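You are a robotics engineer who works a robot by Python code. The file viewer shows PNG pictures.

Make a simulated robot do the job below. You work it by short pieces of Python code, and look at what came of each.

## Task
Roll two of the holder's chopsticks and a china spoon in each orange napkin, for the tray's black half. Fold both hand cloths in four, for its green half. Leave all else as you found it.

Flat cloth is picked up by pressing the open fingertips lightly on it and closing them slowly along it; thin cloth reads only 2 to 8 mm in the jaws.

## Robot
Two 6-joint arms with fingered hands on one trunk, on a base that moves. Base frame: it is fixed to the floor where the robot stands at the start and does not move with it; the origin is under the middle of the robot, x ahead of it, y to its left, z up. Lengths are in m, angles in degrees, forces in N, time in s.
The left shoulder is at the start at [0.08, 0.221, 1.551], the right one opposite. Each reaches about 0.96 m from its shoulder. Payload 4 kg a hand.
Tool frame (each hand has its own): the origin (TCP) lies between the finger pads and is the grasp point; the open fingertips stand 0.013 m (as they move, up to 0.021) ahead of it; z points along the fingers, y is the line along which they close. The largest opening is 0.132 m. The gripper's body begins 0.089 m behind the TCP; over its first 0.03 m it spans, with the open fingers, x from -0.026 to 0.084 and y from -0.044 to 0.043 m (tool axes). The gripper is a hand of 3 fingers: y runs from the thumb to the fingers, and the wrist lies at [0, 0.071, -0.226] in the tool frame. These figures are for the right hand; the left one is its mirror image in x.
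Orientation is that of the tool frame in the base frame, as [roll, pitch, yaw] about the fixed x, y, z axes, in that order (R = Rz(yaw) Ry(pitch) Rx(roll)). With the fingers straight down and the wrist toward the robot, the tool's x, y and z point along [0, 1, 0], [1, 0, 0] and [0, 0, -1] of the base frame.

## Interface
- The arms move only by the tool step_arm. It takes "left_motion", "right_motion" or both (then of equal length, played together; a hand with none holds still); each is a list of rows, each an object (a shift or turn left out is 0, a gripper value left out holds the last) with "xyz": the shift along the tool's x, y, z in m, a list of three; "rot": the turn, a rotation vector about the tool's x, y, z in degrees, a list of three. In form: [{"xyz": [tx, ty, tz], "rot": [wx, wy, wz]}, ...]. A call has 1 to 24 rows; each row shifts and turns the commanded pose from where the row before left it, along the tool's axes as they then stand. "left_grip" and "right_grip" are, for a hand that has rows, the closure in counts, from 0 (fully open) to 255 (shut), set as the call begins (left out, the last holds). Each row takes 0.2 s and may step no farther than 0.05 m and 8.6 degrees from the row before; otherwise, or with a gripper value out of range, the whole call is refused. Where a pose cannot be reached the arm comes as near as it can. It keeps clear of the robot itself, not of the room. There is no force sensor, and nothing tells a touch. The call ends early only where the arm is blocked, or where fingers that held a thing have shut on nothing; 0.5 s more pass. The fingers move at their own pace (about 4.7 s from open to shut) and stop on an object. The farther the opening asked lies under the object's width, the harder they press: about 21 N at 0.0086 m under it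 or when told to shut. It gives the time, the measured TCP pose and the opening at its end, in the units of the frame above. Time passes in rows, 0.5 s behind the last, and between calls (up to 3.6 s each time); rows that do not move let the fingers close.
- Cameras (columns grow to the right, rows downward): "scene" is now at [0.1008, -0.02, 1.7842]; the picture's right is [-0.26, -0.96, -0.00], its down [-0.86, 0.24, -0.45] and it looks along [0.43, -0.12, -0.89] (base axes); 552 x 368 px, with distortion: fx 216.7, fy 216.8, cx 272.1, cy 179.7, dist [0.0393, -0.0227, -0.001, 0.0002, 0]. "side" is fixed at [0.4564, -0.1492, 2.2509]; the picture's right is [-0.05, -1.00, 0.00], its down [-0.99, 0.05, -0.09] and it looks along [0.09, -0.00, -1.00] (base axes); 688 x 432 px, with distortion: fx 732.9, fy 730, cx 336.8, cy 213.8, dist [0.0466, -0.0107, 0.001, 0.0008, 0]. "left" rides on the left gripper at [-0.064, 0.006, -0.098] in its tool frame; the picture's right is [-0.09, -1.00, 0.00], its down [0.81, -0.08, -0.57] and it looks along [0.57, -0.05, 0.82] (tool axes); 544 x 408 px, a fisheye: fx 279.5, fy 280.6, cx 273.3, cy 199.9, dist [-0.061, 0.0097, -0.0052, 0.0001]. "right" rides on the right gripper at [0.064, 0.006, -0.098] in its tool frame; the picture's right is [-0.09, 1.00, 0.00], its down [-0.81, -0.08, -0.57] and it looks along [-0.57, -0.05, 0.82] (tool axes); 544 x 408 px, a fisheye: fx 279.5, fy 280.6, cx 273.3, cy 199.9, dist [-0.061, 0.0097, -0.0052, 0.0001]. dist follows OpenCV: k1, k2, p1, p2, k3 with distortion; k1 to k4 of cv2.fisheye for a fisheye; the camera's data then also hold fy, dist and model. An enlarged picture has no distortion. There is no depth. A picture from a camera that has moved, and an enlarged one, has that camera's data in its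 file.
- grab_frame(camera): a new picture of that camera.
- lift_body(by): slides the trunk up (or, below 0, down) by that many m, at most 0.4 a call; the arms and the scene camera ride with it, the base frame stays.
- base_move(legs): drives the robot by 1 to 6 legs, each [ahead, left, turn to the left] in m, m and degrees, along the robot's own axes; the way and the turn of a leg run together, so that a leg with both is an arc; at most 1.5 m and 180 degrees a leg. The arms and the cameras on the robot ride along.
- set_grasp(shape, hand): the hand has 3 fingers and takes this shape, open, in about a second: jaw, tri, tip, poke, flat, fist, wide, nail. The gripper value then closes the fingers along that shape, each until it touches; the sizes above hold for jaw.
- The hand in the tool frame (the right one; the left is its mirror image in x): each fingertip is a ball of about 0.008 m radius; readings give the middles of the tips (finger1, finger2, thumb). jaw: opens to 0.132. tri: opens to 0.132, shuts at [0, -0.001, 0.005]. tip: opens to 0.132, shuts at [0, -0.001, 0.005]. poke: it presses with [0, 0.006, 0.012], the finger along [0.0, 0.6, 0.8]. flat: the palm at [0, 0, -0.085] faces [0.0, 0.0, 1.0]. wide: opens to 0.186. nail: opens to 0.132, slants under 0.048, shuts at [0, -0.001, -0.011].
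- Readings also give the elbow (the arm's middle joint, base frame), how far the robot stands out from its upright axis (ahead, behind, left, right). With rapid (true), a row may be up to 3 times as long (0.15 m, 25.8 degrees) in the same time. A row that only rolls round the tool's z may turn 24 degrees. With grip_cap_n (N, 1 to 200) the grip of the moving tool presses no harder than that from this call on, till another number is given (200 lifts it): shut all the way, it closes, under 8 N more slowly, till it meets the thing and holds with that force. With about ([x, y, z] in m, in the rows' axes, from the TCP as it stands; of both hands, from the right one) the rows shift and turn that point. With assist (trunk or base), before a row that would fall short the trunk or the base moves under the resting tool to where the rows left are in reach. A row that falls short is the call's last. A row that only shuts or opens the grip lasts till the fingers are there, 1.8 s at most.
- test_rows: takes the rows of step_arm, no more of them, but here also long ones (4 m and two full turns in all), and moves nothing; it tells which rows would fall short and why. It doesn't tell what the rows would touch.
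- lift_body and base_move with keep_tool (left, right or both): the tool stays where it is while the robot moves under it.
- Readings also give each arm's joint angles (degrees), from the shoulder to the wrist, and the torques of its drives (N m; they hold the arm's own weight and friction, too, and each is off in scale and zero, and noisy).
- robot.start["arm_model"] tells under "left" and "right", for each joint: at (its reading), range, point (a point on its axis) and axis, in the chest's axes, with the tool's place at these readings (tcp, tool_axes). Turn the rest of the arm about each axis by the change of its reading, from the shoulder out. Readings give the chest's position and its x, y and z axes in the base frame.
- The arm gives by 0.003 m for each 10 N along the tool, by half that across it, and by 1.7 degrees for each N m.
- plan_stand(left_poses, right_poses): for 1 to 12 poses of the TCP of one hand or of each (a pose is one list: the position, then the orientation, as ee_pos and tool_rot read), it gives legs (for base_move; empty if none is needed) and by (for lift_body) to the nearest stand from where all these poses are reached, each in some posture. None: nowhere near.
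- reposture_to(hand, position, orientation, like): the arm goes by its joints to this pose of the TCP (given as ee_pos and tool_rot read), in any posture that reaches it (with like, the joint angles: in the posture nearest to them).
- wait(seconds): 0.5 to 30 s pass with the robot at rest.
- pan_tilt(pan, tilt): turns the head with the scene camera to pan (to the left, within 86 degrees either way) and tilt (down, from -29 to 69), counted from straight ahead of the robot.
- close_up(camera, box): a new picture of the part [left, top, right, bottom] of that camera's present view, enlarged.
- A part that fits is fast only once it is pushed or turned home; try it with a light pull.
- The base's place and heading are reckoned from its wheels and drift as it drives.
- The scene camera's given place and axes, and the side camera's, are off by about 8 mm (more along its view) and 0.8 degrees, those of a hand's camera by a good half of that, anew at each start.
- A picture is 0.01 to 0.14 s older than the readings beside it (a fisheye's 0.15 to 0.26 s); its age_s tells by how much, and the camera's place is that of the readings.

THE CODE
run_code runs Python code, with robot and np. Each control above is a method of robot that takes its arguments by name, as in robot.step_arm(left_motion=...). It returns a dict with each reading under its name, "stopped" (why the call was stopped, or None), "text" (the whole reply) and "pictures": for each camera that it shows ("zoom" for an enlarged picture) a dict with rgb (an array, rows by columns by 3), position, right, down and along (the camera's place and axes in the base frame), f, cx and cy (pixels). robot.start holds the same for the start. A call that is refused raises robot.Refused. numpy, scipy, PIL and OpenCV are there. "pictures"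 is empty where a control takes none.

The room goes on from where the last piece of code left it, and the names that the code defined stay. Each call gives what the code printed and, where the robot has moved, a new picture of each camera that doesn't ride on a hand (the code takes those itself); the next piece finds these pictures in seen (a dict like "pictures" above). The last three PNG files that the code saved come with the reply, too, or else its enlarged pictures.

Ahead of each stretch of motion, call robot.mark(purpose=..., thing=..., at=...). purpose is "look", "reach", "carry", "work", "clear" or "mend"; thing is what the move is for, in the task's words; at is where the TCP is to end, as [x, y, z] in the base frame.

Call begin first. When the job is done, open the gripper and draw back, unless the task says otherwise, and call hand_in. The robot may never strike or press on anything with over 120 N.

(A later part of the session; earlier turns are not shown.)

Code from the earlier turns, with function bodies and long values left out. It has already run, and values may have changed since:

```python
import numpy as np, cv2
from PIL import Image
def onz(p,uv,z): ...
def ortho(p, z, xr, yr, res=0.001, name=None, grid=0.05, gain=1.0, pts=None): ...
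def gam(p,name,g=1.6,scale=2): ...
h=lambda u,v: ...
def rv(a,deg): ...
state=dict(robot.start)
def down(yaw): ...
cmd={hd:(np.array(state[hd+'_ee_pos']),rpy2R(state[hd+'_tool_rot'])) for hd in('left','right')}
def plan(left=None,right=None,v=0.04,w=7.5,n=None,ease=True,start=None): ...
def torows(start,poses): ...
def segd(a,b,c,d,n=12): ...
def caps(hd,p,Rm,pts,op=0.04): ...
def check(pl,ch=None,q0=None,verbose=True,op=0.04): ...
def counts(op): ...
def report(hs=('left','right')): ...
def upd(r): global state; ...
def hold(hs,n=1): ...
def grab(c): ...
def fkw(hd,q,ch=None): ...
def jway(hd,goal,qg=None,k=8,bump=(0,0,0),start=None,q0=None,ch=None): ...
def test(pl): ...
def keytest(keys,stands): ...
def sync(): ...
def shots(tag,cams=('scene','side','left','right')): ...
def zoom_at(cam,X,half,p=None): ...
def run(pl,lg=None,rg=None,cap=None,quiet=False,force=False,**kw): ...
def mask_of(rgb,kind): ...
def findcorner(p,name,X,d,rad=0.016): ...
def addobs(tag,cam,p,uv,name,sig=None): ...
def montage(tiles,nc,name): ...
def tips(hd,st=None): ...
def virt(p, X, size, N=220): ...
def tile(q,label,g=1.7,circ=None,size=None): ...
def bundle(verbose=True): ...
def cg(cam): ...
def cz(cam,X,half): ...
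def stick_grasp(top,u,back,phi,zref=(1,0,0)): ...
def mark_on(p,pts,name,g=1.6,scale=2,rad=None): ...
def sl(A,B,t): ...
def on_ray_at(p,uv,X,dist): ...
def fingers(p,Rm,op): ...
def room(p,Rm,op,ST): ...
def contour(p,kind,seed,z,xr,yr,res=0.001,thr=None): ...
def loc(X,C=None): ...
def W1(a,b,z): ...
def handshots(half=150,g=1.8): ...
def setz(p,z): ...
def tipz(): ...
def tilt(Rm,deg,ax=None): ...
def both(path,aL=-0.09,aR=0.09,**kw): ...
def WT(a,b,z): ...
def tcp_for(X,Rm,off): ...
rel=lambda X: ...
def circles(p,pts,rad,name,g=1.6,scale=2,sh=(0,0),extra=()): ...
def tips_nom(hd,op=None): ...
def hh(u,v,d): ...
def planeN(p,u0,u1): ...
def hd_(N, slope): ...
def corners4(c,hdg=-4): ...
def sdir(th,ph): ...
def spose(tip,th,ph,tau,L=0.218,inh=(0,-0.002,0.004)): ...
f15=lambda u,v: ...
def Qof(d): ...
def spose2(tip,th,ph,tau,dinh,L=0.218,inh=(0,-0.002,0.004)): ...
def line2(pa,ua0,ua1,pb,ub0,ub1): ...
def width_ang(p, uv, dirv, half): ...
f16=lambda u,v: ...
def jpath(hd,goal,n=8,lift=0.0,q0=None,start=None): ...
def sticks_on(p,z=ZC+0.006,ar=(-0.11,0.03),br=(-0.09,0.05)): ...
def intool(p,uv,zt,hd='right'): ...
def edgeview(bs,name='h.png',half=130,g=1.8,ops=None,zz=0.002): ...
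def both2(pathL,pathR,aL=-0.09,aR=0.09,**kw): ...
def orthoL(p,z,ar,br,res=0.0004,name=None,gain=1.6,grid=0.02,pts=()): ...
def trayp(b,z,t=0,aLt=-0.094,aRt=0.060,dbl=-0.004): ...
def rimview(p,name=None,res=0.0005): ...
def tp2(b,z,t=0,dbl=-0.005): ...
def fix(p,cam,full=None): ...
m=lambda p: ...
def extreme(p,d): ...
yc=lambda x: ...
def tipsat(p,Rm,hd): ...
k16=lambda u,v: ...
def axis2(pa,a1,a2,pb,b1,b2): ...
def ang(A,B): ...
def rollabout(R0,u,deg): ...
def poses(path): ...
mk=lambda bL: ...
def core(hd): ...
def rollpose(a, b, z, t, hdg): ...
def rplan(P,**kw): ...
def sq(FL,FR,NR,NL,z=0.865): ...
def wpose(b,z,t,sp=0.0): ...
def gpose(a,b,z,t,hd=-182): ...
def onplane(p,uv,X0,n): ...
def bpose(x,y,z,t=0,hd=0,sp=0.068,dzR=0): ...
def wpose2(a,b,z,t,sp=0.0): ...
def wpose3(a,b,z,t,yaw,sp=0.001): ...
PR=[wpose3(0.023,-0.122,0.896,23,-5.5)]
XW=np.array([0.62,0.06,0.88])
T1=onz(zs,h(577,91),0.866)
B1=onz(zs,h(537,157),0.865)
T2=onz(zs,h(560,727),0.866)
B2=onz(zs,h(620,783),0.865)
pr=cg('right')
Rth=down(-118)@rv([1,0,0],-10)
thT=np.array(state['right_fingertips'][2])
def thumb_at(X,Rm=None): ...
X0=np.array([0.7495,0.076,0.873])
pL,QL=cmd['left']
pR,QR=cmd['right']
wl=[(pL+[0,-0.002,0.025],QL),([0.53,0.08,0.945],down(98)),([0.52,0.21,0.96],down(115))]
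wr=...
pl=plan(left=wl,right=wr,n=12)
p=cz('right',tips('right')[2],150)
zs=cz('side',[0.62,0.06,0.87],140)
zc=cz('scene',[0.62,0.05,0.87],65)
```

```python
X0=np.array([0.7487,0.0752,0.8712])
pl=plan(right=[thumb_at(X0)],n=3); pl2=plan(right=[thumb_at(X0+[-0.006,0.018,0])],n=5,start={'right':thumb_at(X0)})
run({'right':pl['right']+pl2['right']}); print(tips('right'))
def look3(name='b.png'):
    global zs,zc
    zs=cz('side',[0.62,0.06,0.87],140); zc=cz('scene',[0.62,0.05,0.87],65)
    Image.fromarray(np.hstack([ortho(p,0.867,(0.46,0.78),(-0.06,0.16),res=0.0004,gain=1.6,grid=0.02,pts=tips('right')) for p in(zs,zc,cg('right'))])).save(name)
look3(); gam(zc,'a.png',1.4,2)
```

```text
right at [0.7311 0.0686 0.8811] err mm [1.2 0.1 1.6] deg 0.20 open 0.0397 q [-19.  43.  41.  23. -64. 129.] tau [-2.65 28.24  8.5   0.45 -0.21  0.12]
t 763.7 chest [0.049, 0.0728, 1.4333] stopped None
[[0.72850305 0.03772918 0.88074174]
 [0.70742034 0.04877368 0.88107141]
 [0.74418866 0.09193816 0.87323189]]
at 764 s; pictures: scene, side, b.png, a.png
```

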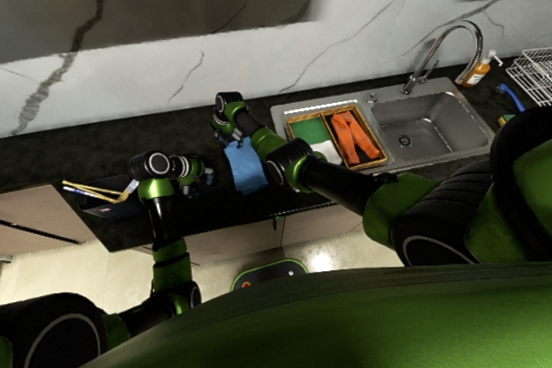

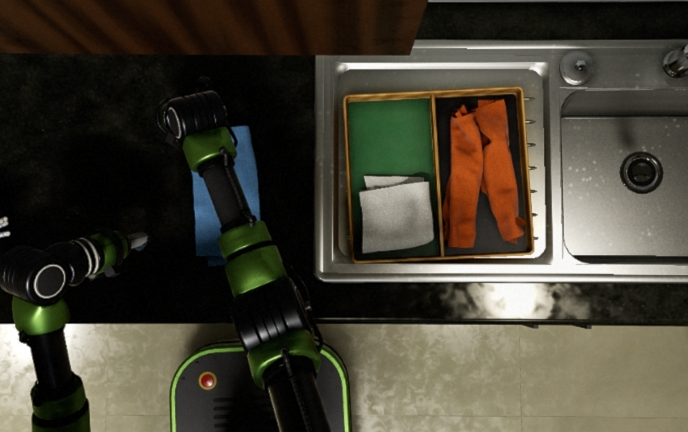

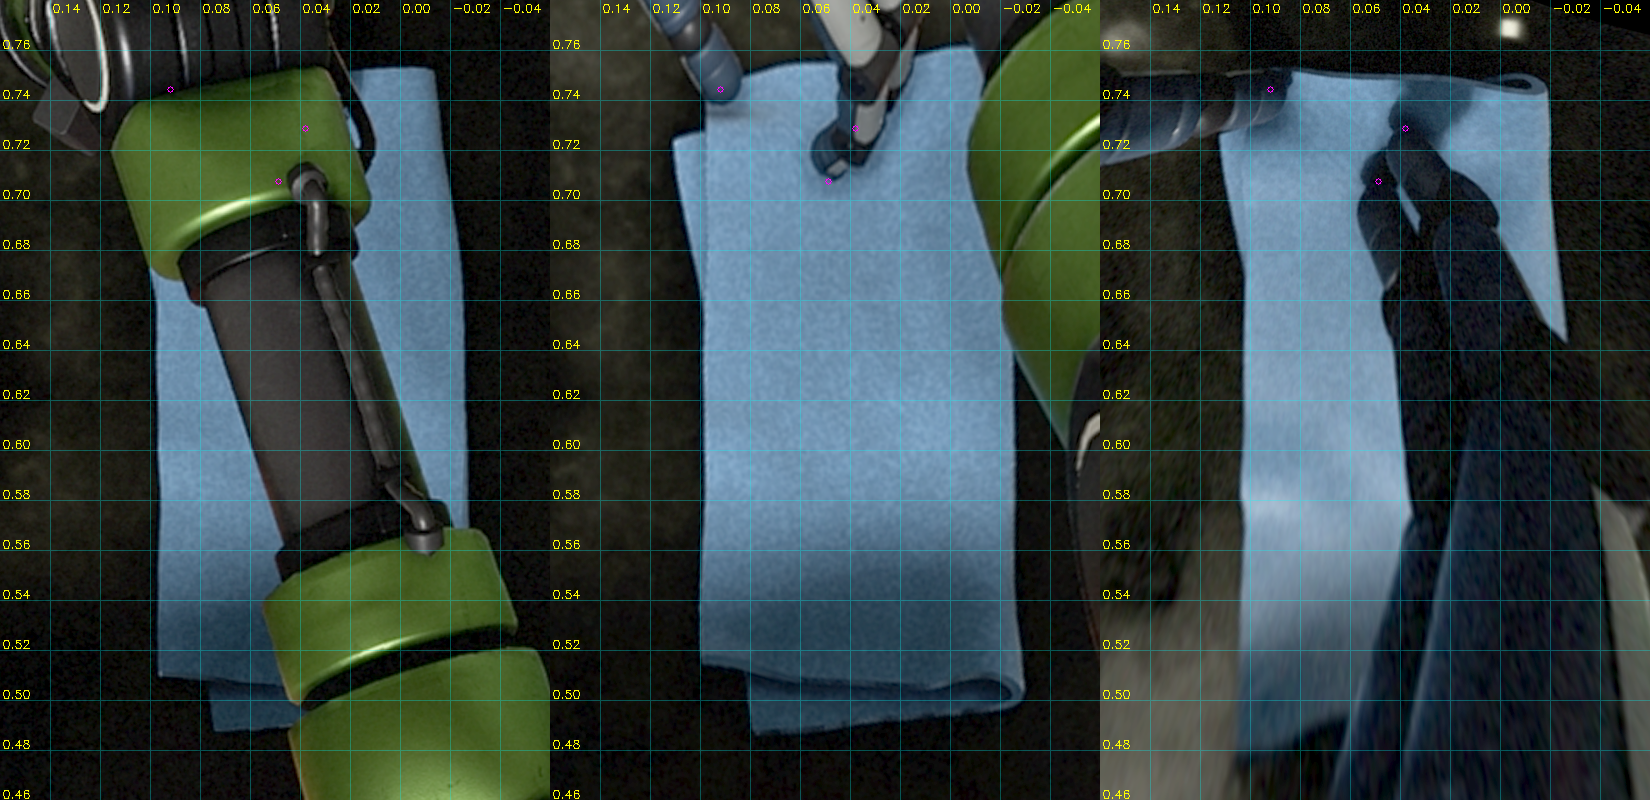

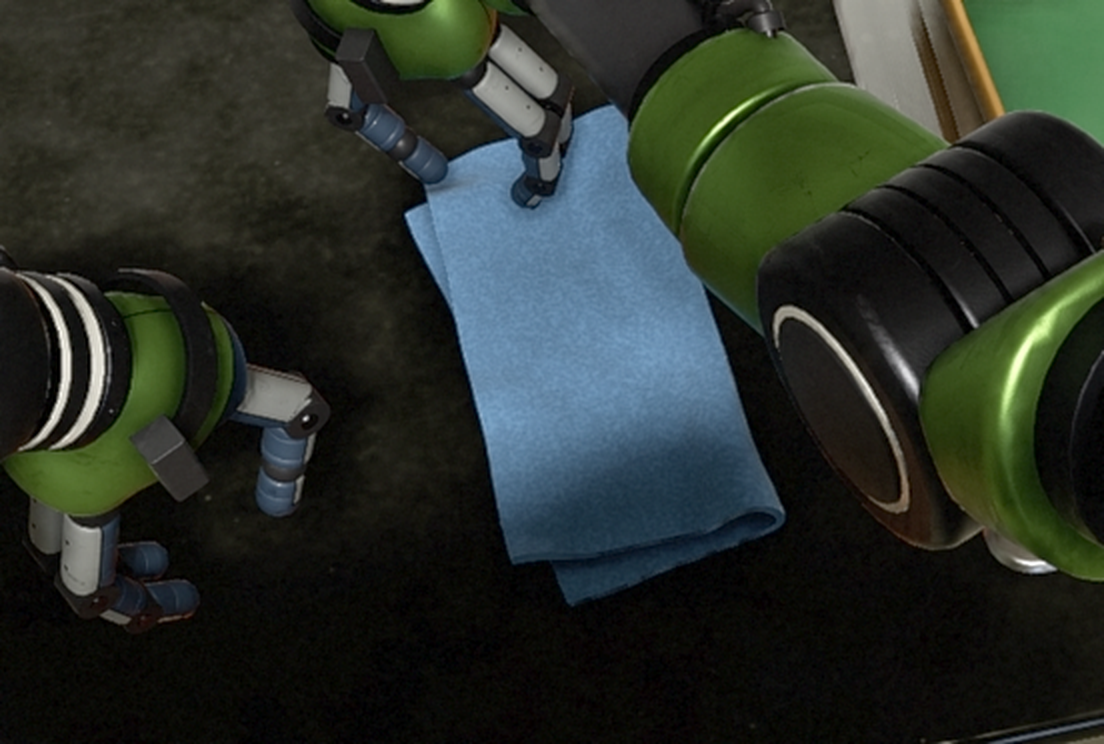

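```python
thL=np.array(state['left_fingertips'][2]); thT=np.array(state['right_fingertips'][2]); print(thL,thT)
RthL=down(112)@rv([1,0,0],-10); Rth=down(-118)@rv([1,0,0],-12)
def thumbL(X): return (np.array(X)-RthL@thL,RthL)
XL=np.array([0.5225,0.0905,0.873]); XR=np.array([0.712,0.105,0.873])
cur=tips('right')[2]
wr=[thumb_at(setz(cur,0.885)),thumb_at(XR+[0,0,0.013]),thumb_at(XR+[0,0,0.008])]
wl=[thumbL(XL+[0,0.02,0.035]),thumbL(XL+[0,0,0.009])]
pl=plan(left=wl,right=wr,n=7); check(pl,op=0.04); run(pl); print(tips('left')[2],tips('right')[2])
def thumbview():
    A=[ortho(cz('right',tips('right')[2],110),0.866,(0.68,0.77),(0.06,0.15),res=0.00015,gain=1.8,grid=0.01,pts=[tips('right')[2]]),
       ortho(cz('scene',tips('right')[2],18),0.866,(0.68,0.77),(0.06,0.15),res=0.00015,gain=1.6,grid=0.01,pts=[tips('right')[2]])]
    B=[ortho(cz('left',tips('left')[2],110),0.866,(0.47,0.56),(0.04,0.13),res=0.00015,gain=1.9,grid=0.01,pts=[tips('left')[2]]),
       ortho(cz('scene',tips('left')[2],20),0.866,(0.47,0.56),(0.04,0.13),res=0.00015,gain=1.9,grid=0.01,pts=[tips('left')[2]])]
    Image.fromarray(np.hstack([a[:600,:600] for a in A])).save('a.png'); Image.fromarray(np.hstack([a[:600,:600] for a in B])).save('b.png')
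thumbview()
```

```text
[-0.0002 -0.0291  0.0041] [ 0.0006 -0.0277  0.0032]
left 7 rows; ik err 0.0000 0.0 qmin [-21.   1. 103.  21. -95. 130.] qmax [ -4.   4. 117.  33. -86. 136.] end [-21.   4. 103.  21. -86. 136.] dq 4.0
   near: {}
right 7 rows; ik err 0.0000 0.0 qmin [-21.  39.  39.  20. -70. 129.] qmax [-19.  45.  52.  23. -63. 135.] end [-21.  39.  51.  20. -69. 135.] dq 4.0
   near: {}
   arm-arm 0.025 ('wrist', 'fore', 6)
left at [0.5113 0.1158 0.8902] err mm [-0.5 -0.5 -0.9] deg 0.22 open 0.04 q [-21.   3. 104.  21. -85. 136.] tau [-0.93  8.35  9.04  0.33  0.54  0.08]
right at [0.6986 0.0821 0.8897] err mm [-0.5  0.2 -0.2] deg 0.32 open 0.0415 q [-22.  38.  53.  20. -70. 135.] tau [-1.680e+00  3.004e+01  1.089e+01  3.000e-01  0.000e+00 -1.000e-02]
t 765.5 chest [0.0497, 0.0728, 1.4332] stopped None
[0.52198936 0.08996104 0.88115867] [0.71170967 0.10729062 0.87993581]
at 765 s; pictures: scene, side, a.png, b.png
```

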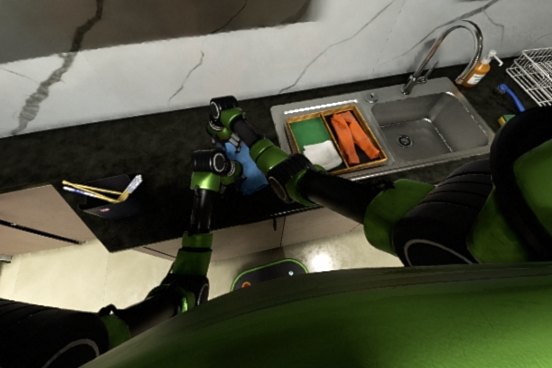

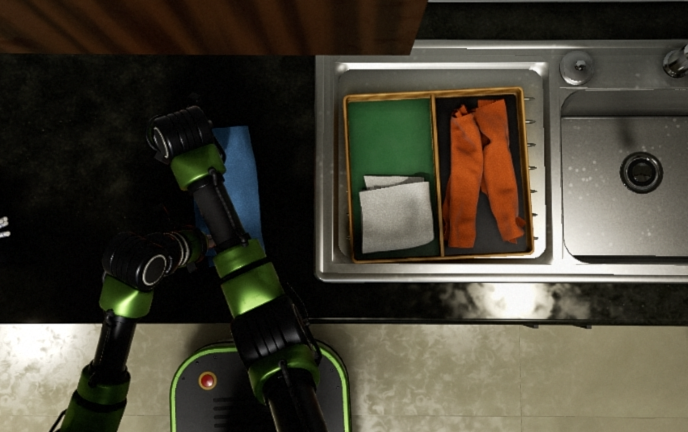

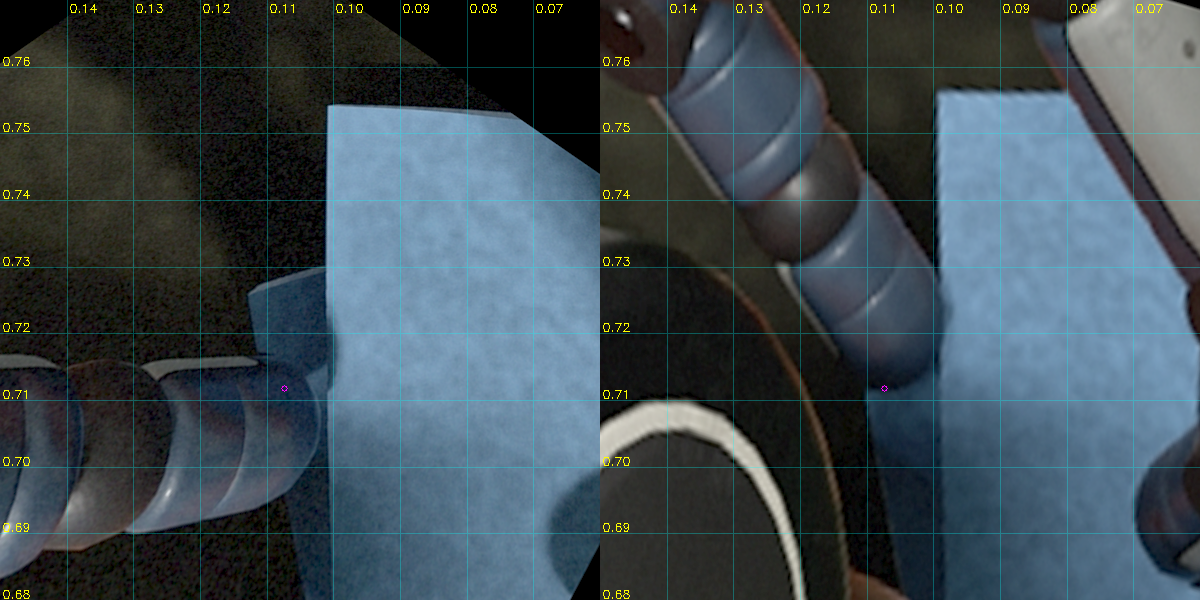

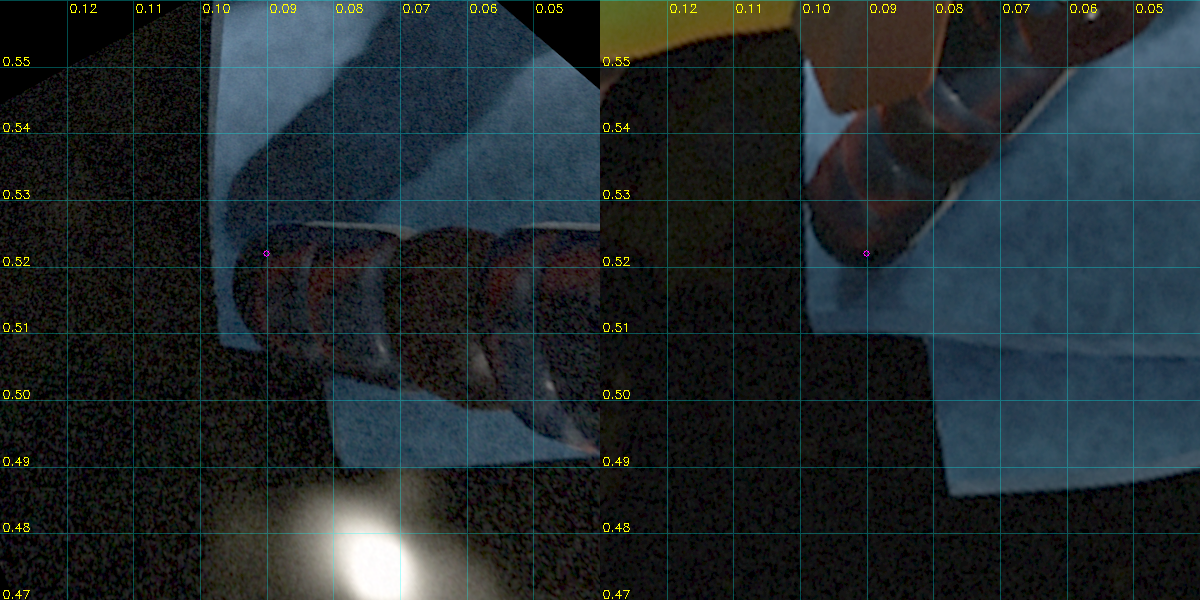

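```python
report()
print(tips('left'),tips('right'))
print('XR',XR,'XL',XL, thT, thL)
print(cmd)
thumbview(); look3('c.png')
```

```text
left at [0.5113 0.1158 0.8902] err mm [-0.5 -0.5 -0.9] deg 0.22 open 0.04 q [-21.   3. 104.  21. -85. 136.] tau [-0.93  8.35  9.04  0.33  0.54  0.08]
right at [0.6986 0.0821 0.8897] err mm [-0.5  0.2 -0.2] deg 0.32 open 0.0415 q [-22.  38.  53.  20. -70. 135.] tau [-1.680e+00  3.004e+01  1.089e+01  3.000e-01  0.000e+00 -1.000e-02]
t 765.5 chest [0.0497, 0.0728, 1.4332] stopped None
[[0.51214804 0.1460112  0.88918789]
 [0.48964974 0.13789606 0.88916069]
 [0.52198936 0.08996104 0.88115867]] [[0.69600889 0.05123287 0.89032158]
 [0.67493373 0.06228714 0.89078099]
 [0.71170967 0.10729062 0.87993581]]
XR [0.712 0.105 0.873] XL [0.5225 0.0905 0.873 ] [ 0.0006 -0.0277  0.0032] [-0.0002 -0.0291  0.0041]
{'left': (array([0.51184583, 0.11633611, 0.89109087]), array([[-9.27183855e-01, -3.68915478e-01, -6.50497523e-02],
       [-3.74606593e-01,  9.13097848e-01,  1.61003787e-01],
       [-6.93889390e-18,  1.73648178e-01, -9.84807753e-01]])), 'right': (array([0.69906239, 0.08194593, 0.88988923]), array([[ 0.88294759, -0.45921248, -0.09760863],
       [-0.46947156, -0.86365307, -0.18357513],
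       [ 0.        ,  0.20791169, -0.9781476 ]]))}
at 765 s; pictures: a.png, b.png, c.png
```

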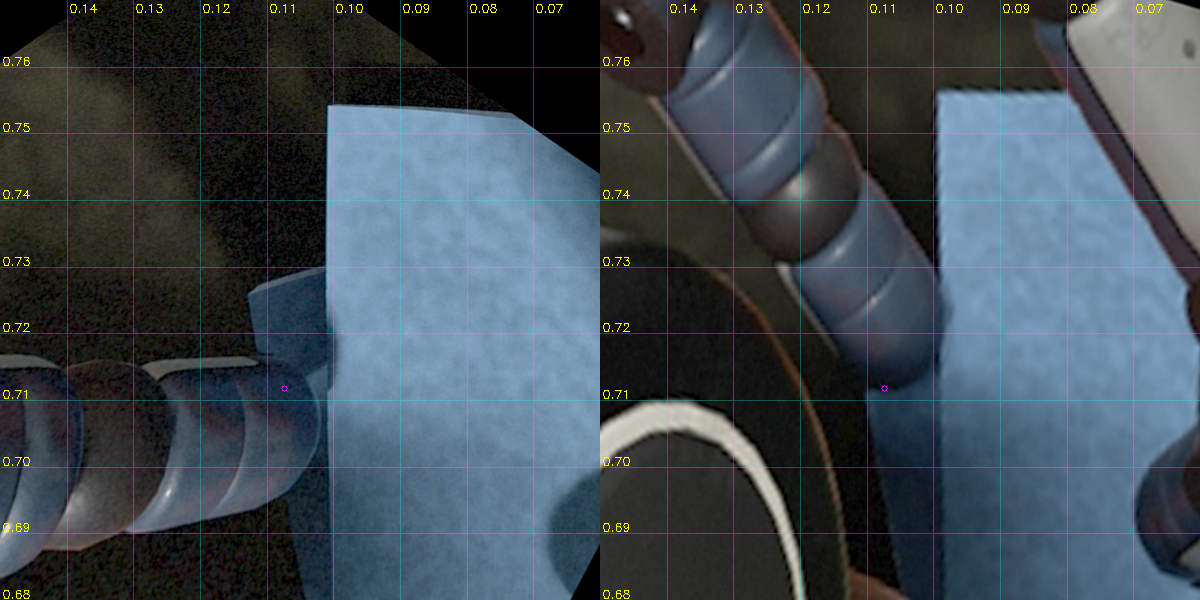

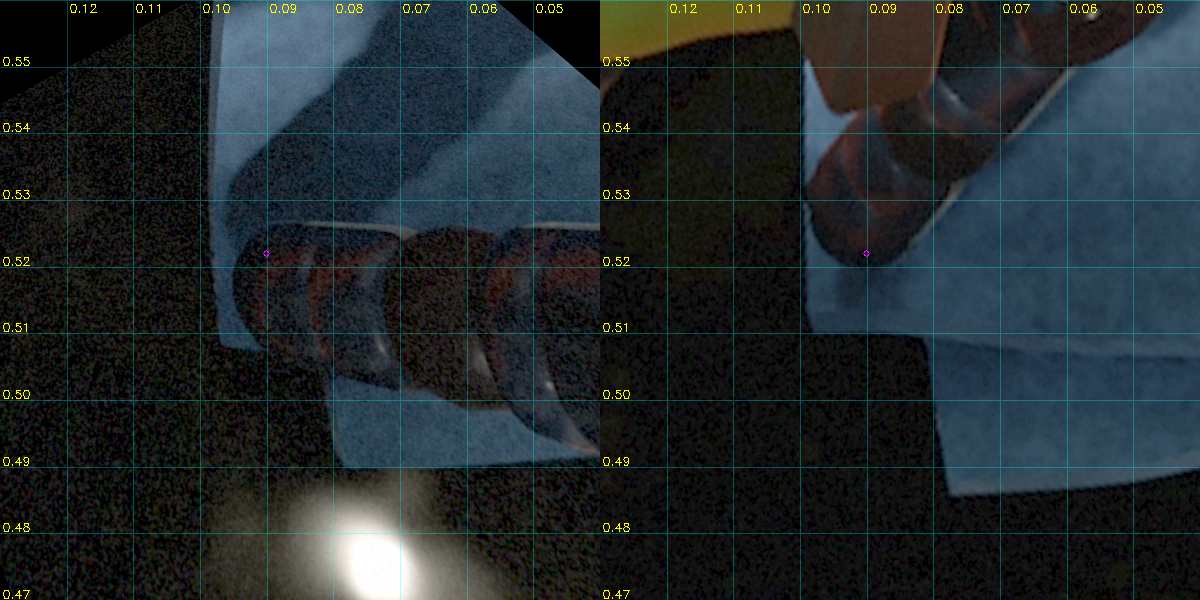

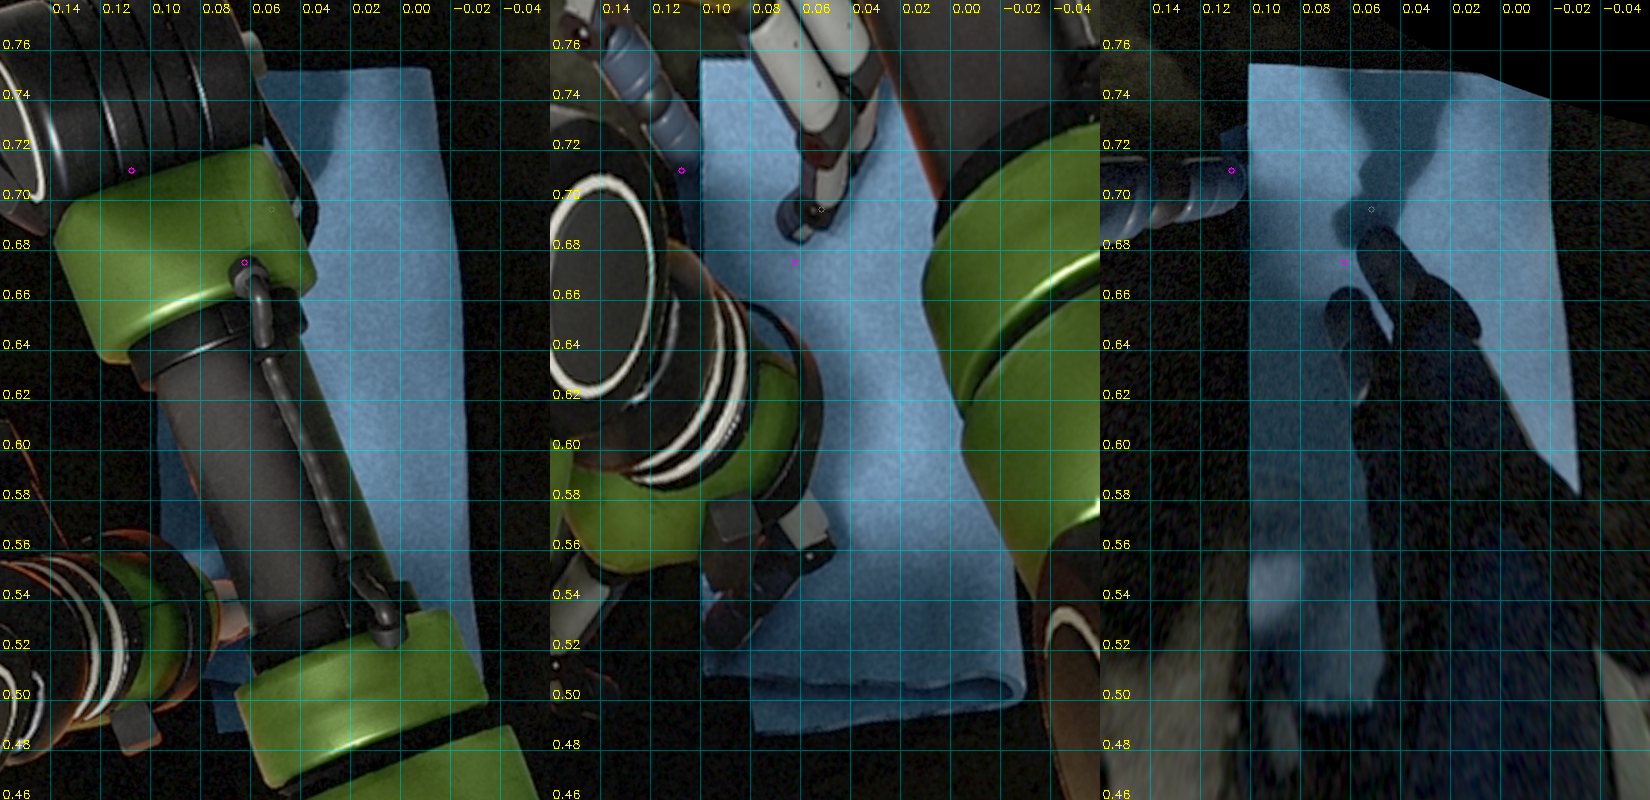

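```python
XR=np.array([0.7165,0.1052,0.8712]); XL=np.array([0.5225,0.0910,0.8712])
robot.mark(purpose='mend',thing='blue hand cloth: bring the two layers in line',at=list(map(float,thumb_at(XR)[0])))
pl=plan(left=[thumbL(XL+[0,0,0.003]),thumbL(XL)],right=[thumb_at(XR+[0,0,0.003]),thumb_at(XR)],n=3)
check(pl)
run(pl)
print(tips('left')[2],tips('right')[2])
thumbview()
```

```text
left 3 rows; ik err 0.0000 0.0 qmin [-21.   3. 102.  21. -85. 136.] qmax [-21.   4. 103.  21. -84. 136.] end [-21.   3. 102.  21. -84. 136.] dq 1.0
   near: {}
right 3 rows; ik err 0.0000 0.0 qmin [-21.  39.  47.  20. -68. 134.] qmax [-21.  40.  50.  20. -67. 134.] end [-21.  40.  47.  20. -67. 134.] dq 1.0
   near: {}
   arm-arm 0.027 ('wrist', 'fore', 0)
left at [0.5116 0.1156 0.8825] err mm [-0.2 -1.2  2.2] deg 0.59 open 0.04 q [-21.   3. 103.  21. -84. 136.] tau [-0.08  5.81  6.56 -0.1   0.07  0.06]
right at [0.7034 0.0826 0.8822] err mm [-0.2  0.5  2.1] deg 0.28 open 0.0412 q [-21.  39.  49.  20. -68. 134.] tau [-1.54 28.13  9.16  0.26 -0.25 -0.03]
t 766.3 chest [0.0485, 0.0725, 1.4335] stopped None
[0.52228123 0.08968999 0.87365451] [0.71648975 0.10750609 0.87213397]
at 766 s; pictures: scene, side, a.png, b.png
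```

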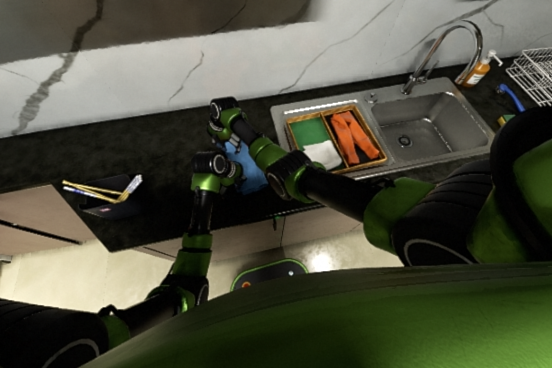

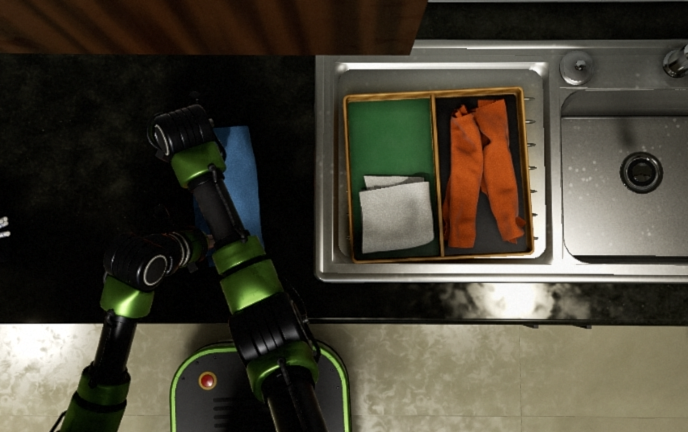

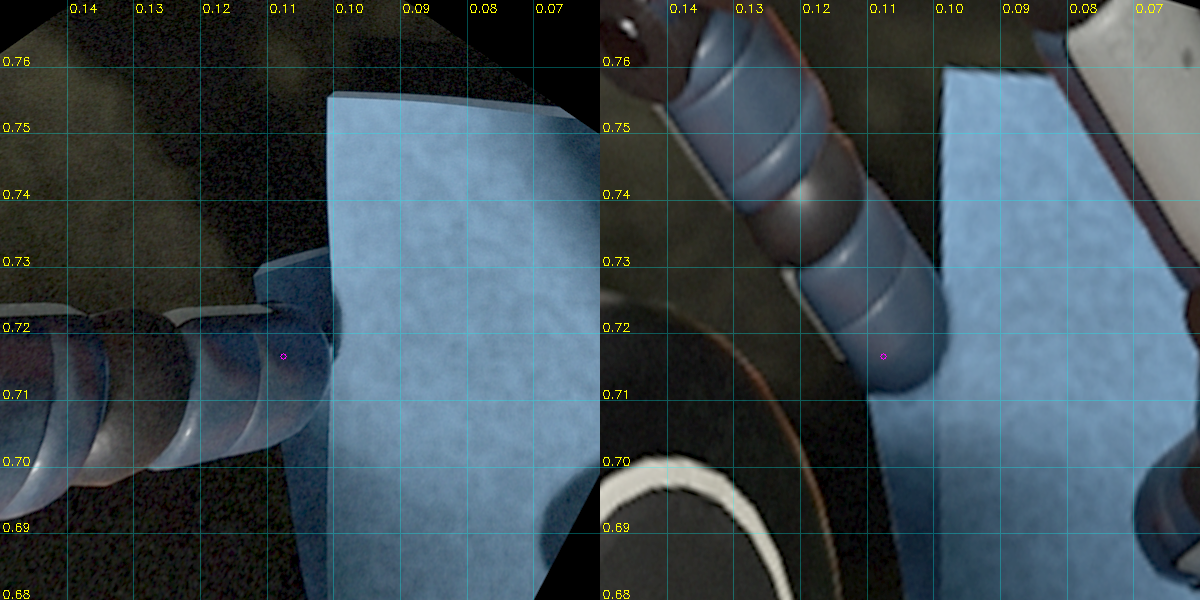

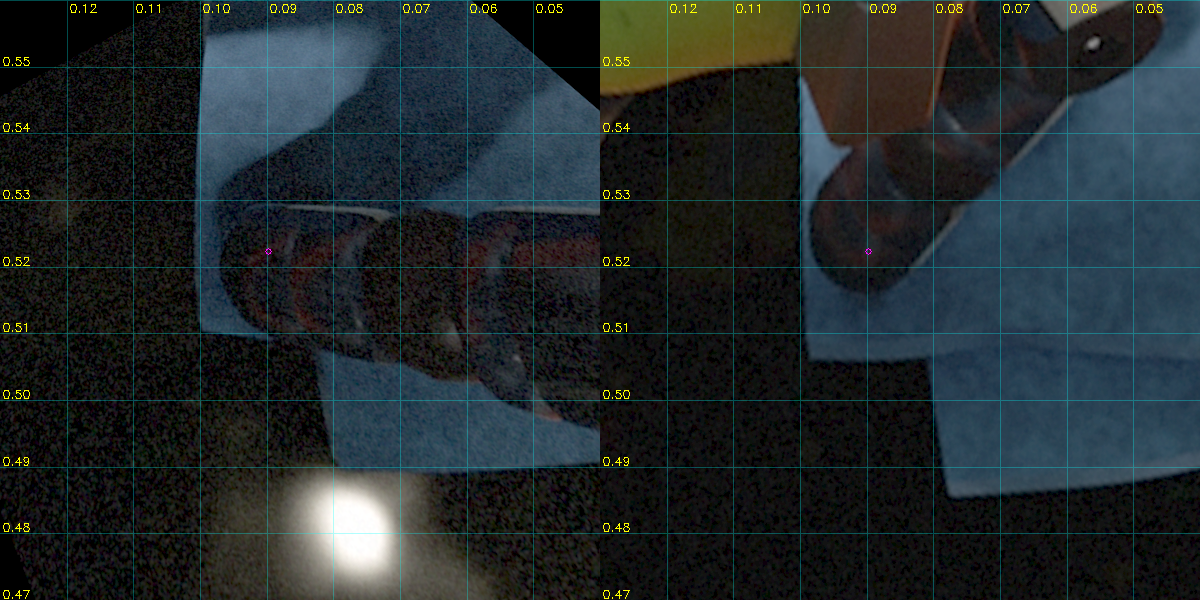

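```python
XL1=XL+[-0.014,-0.0015,0]
pl=plan(left=[thumbL(XL1)],right=[cmd['right']],n=4) if False else {'left':plan(left=[thumbL(XL1)],n=4)['left'],'right':[cmd['right']]*4}
check(pl)
run({'left':pl['left']})
print(tips('left')[2],tips('right')[2])
thumbview()
```

```text
left 4 rows; ik err 0.0000 0.0 qmin [-22.   2. 102.  21. -84. 136.] qmax [-21.   3. 104.  21. -84. 136.] end [-22.   2. 104.  21. -84. 136.] dq 1.0
   near: {}
right 4 rows; ik err 0.0000 0.0 qmin [-21.  40.  46.  20. -66. 133.] qmax [-21.  40.  46.  20. -66. 133.] end [-21.  40.  46.  20. -66. 133.] dq 0.0
   near: {}
   arm-arm 0.029 ('wrist', 'fore', 0)
left at [0.4996 0.1143 0.8823] err mm [ 1.8 -1.   2. ] deg 0.86 open 0.0394 q [-22.   1. 105.  21. -84. 136.] tau [-1.94  4.76  6.42  0.45 -0.34  0.37]
t 767.6 chest [0.0486, 0.0729, 1.4332] stopped None
[0.51036565 0.08945575 0.87371839] [0.71628815 0.10690346 0.87270583]
at 768 s; pictures: scene, side, a.png, b.png
```

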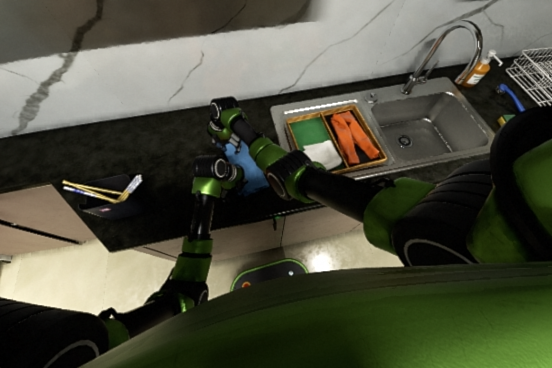

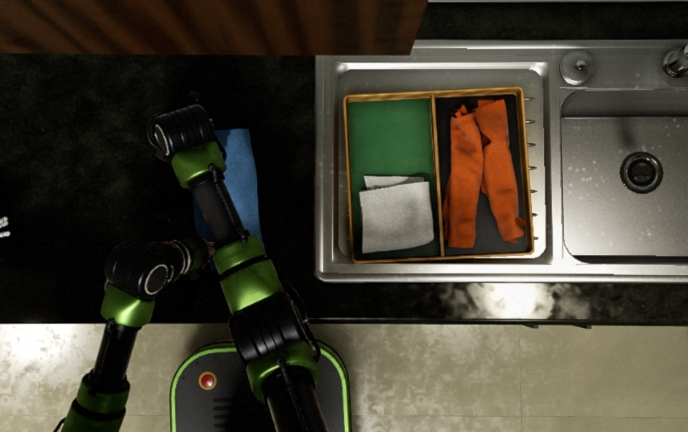

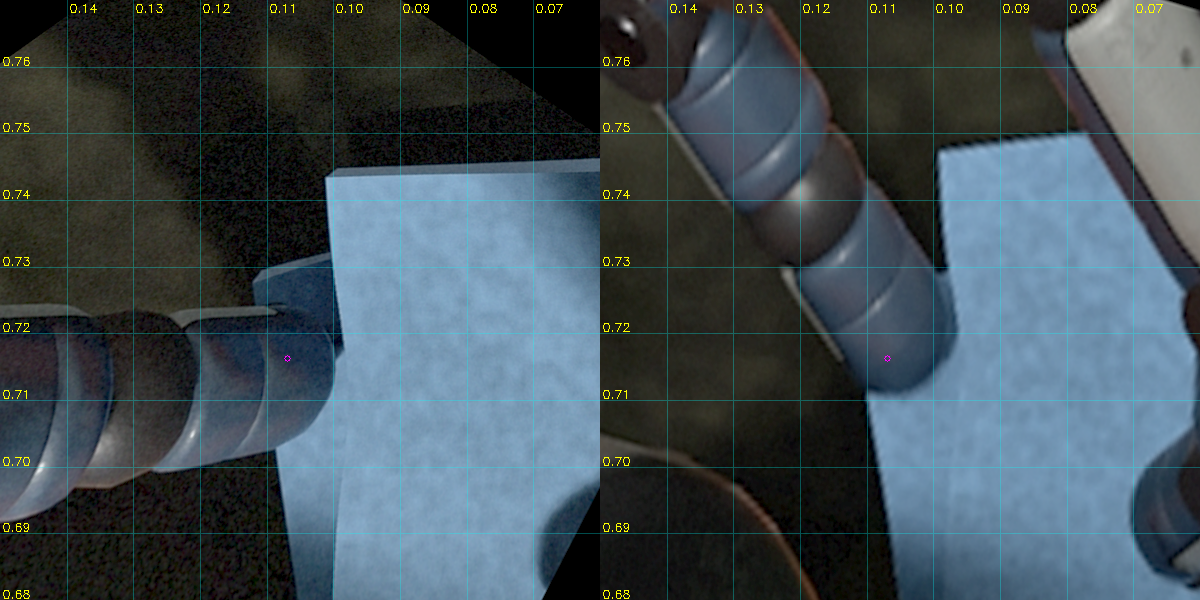

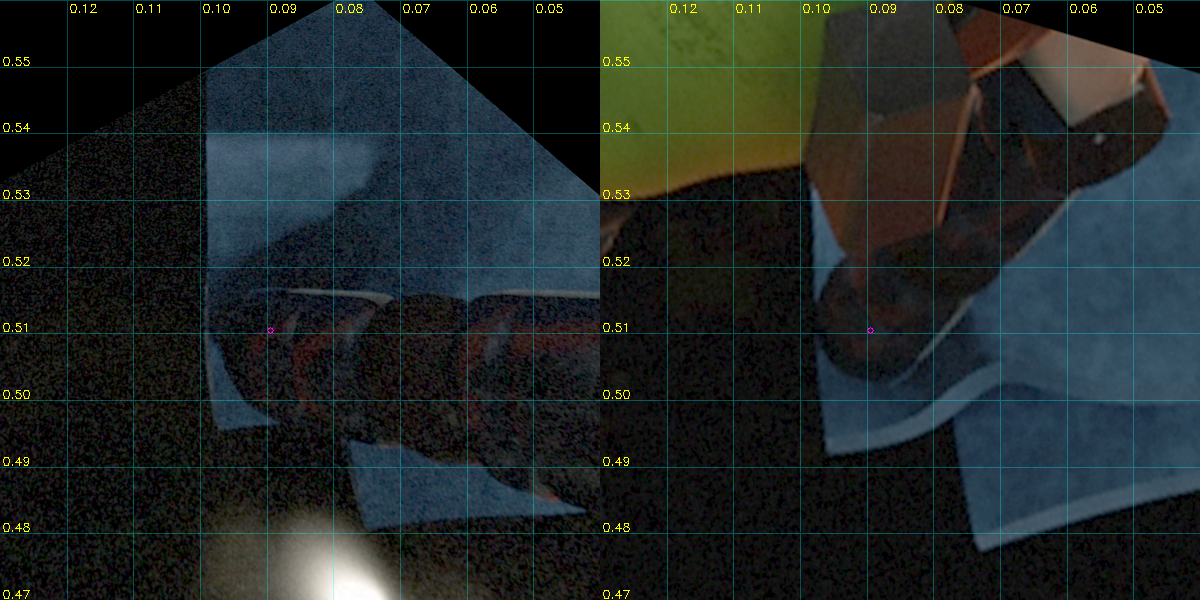

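```python
XL2=XL1+[-0.013,-0.002,0]
pl=plan(left=[thumbL(XL2)],n=4)
run(pl)
print(tips('left')[2],tips('right')[2])
def thumbview():
    A=[ortho(cz('right',tips('right')[2],110),0.866,(0.68,0.77),(0.06,0.15),res=0.00015,gain=1.8,grid=0.01,pts=[tips('right')[2]]),
       ortho(cz('scene',tips('right')[2],18),0.866,(0.68,0.77),(0.06,0.15),res=0.00015,gain=1.6,grid=0.01,pts=[tips('right')[2]])]
    B=[ortho(cz('left',tips('left')[2],110),0.866,(0.45,0.54),(0.04,0.13),res=0.00015,gain=1.9,grid=0.01,pts=[tips('left')[2]]),
       ortho(cz('scene',tips('left')[2],20),0.866,(0.45,0.54),(0.04,0.13),res=0.00015,gain=1.9,grid=0.01,pts=[tips('left')[2]])]
    Image.fromarray(np.hstack([a[:600,:600] for a in A])).save('a.png'); Image.fromarray(np.hstack([a[:600,:600] for a in B])).save('b.png')
thumbview(); look3('c.png')
```

```text
left at [0.4857 0.1119 0.8818] err mm [ 0.9 -1.4  1.5] deg 0.81 open 0.0403 q [-23.  -1. 107.  21. -83. 138.] tau [-1.56  3.67  6.38  0.33 -0.33  0.27]
t 769.2 chest [0.0483, 0.0726, 1.4333] stopped None
[0.49696832 0.08443922 0.87308962] [0.71661211 0.10696686 0.87264801]
at 769 s; pictures: scene, side, a.png, b.png, c.png
```

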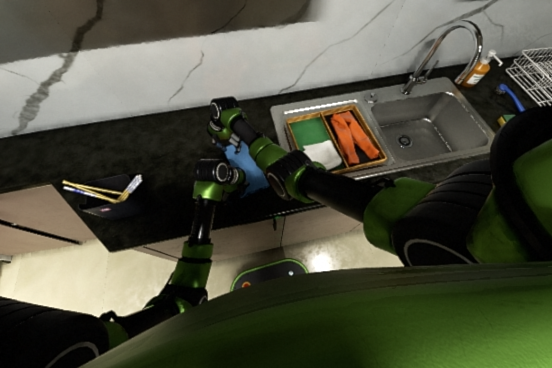

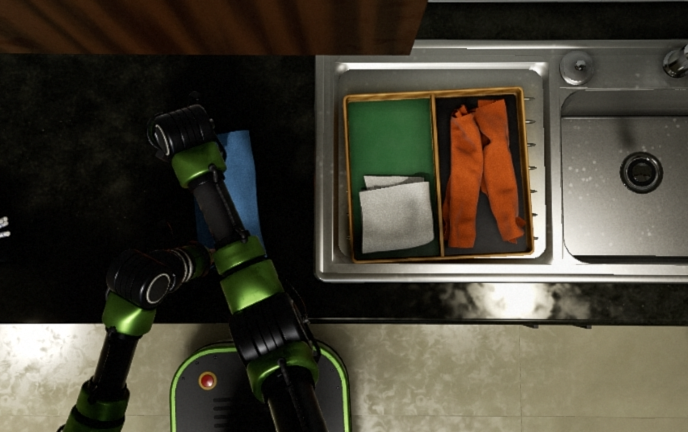

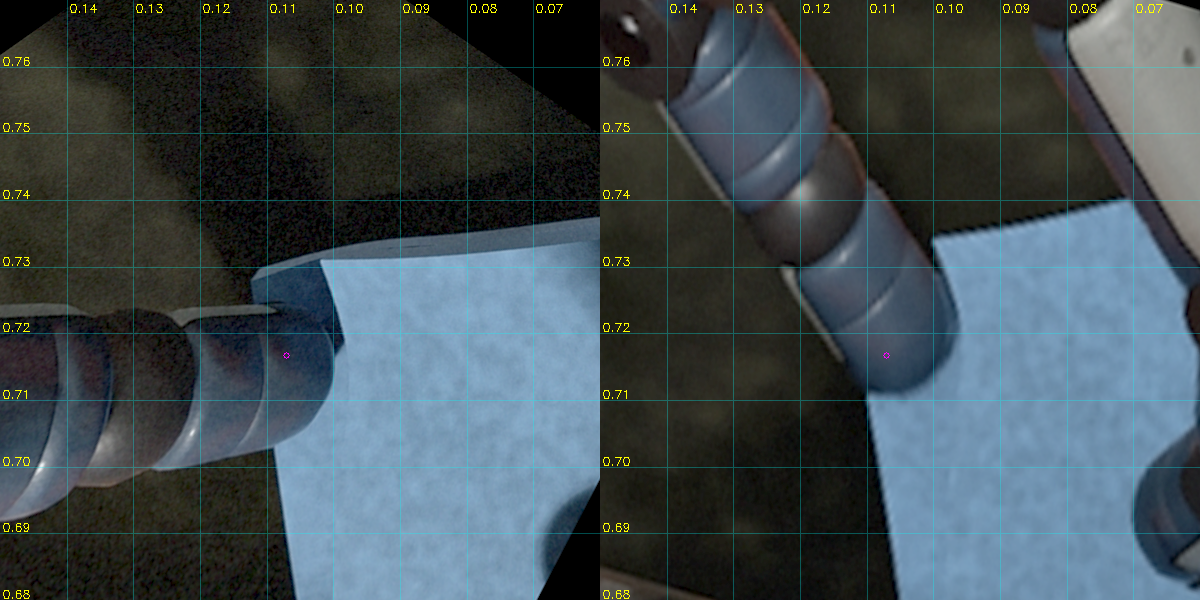

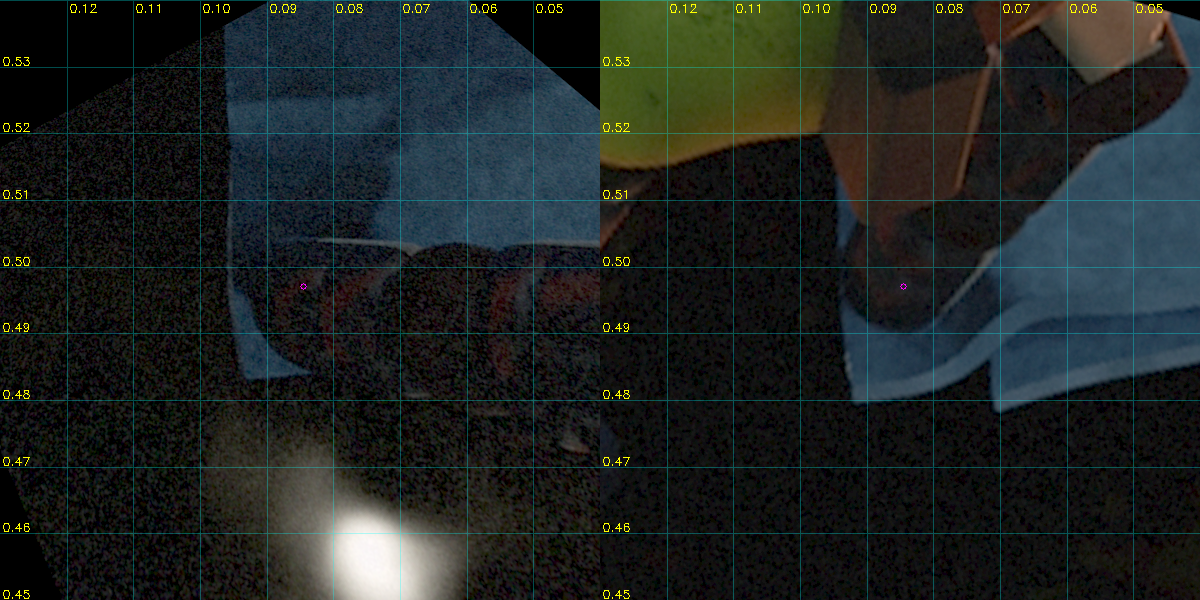

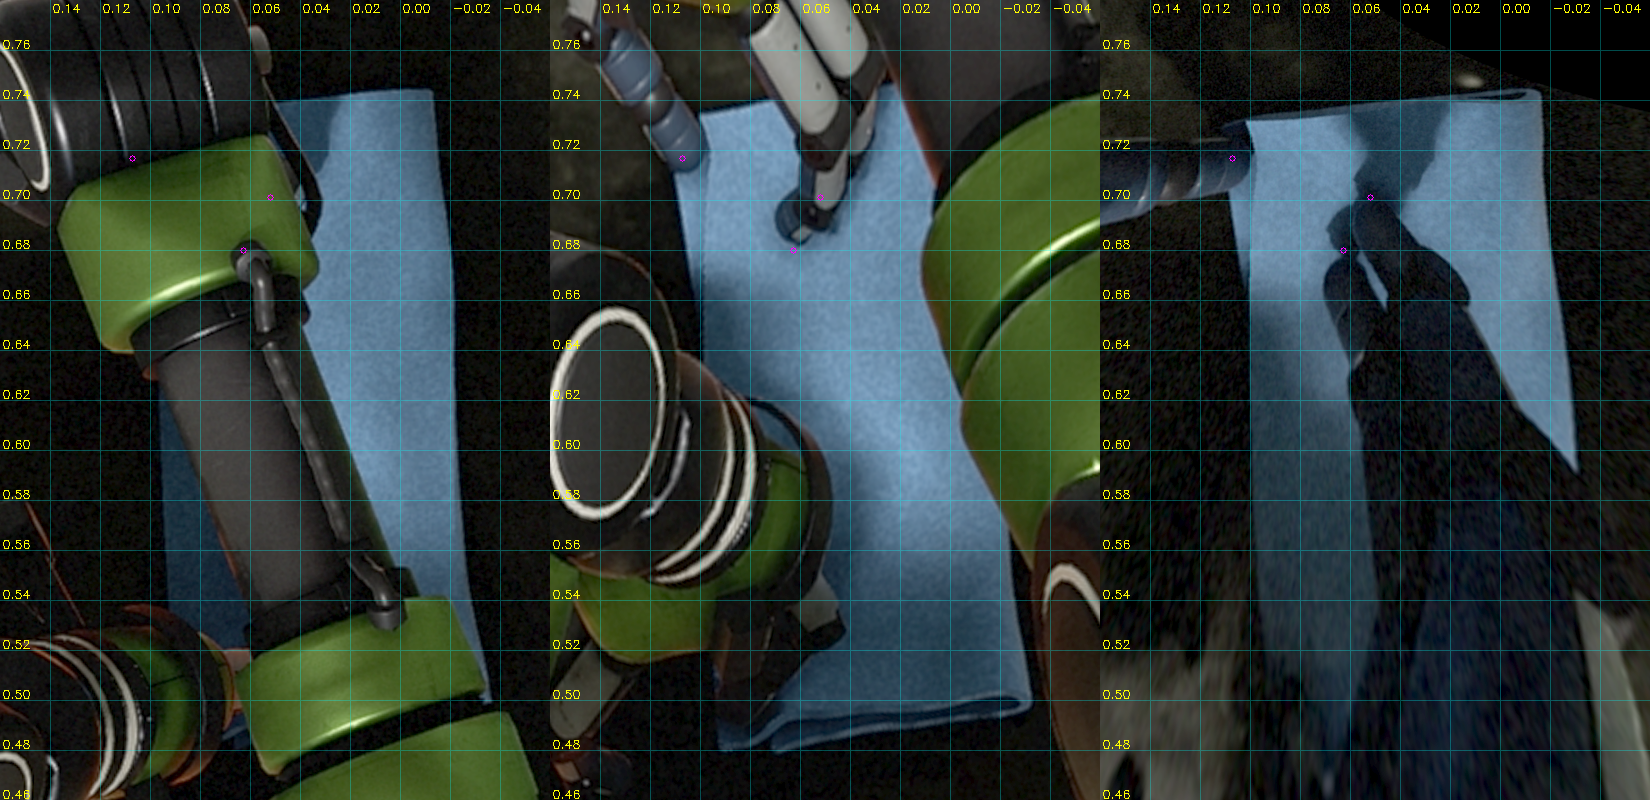

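```python
import linecache
keys=sorted([k for k in linecache.cache if k.startswith('code')],key=lambda s:int(''.join(c for c in s if c.isdigit()) or 0))
print(keys[-3:],len(keys))
idx=[k for k in keys if 'gpose' in ''.join(linecache.getlines(k)) or 'dB' in ''.join(linecache.getlines(k))]
print(idx)
```

```text
['code411', 'code412', 'code413'] 414
['code210', 'code213', 'code214', 'code218', 'code219', 'code358', 'code359', 'code360', 'code365', 'code367', 'code368', 'code370', 'code373', 'code390', 'code408', 'code413']
at 769 s; pictures: none, as the robot has not moved
```

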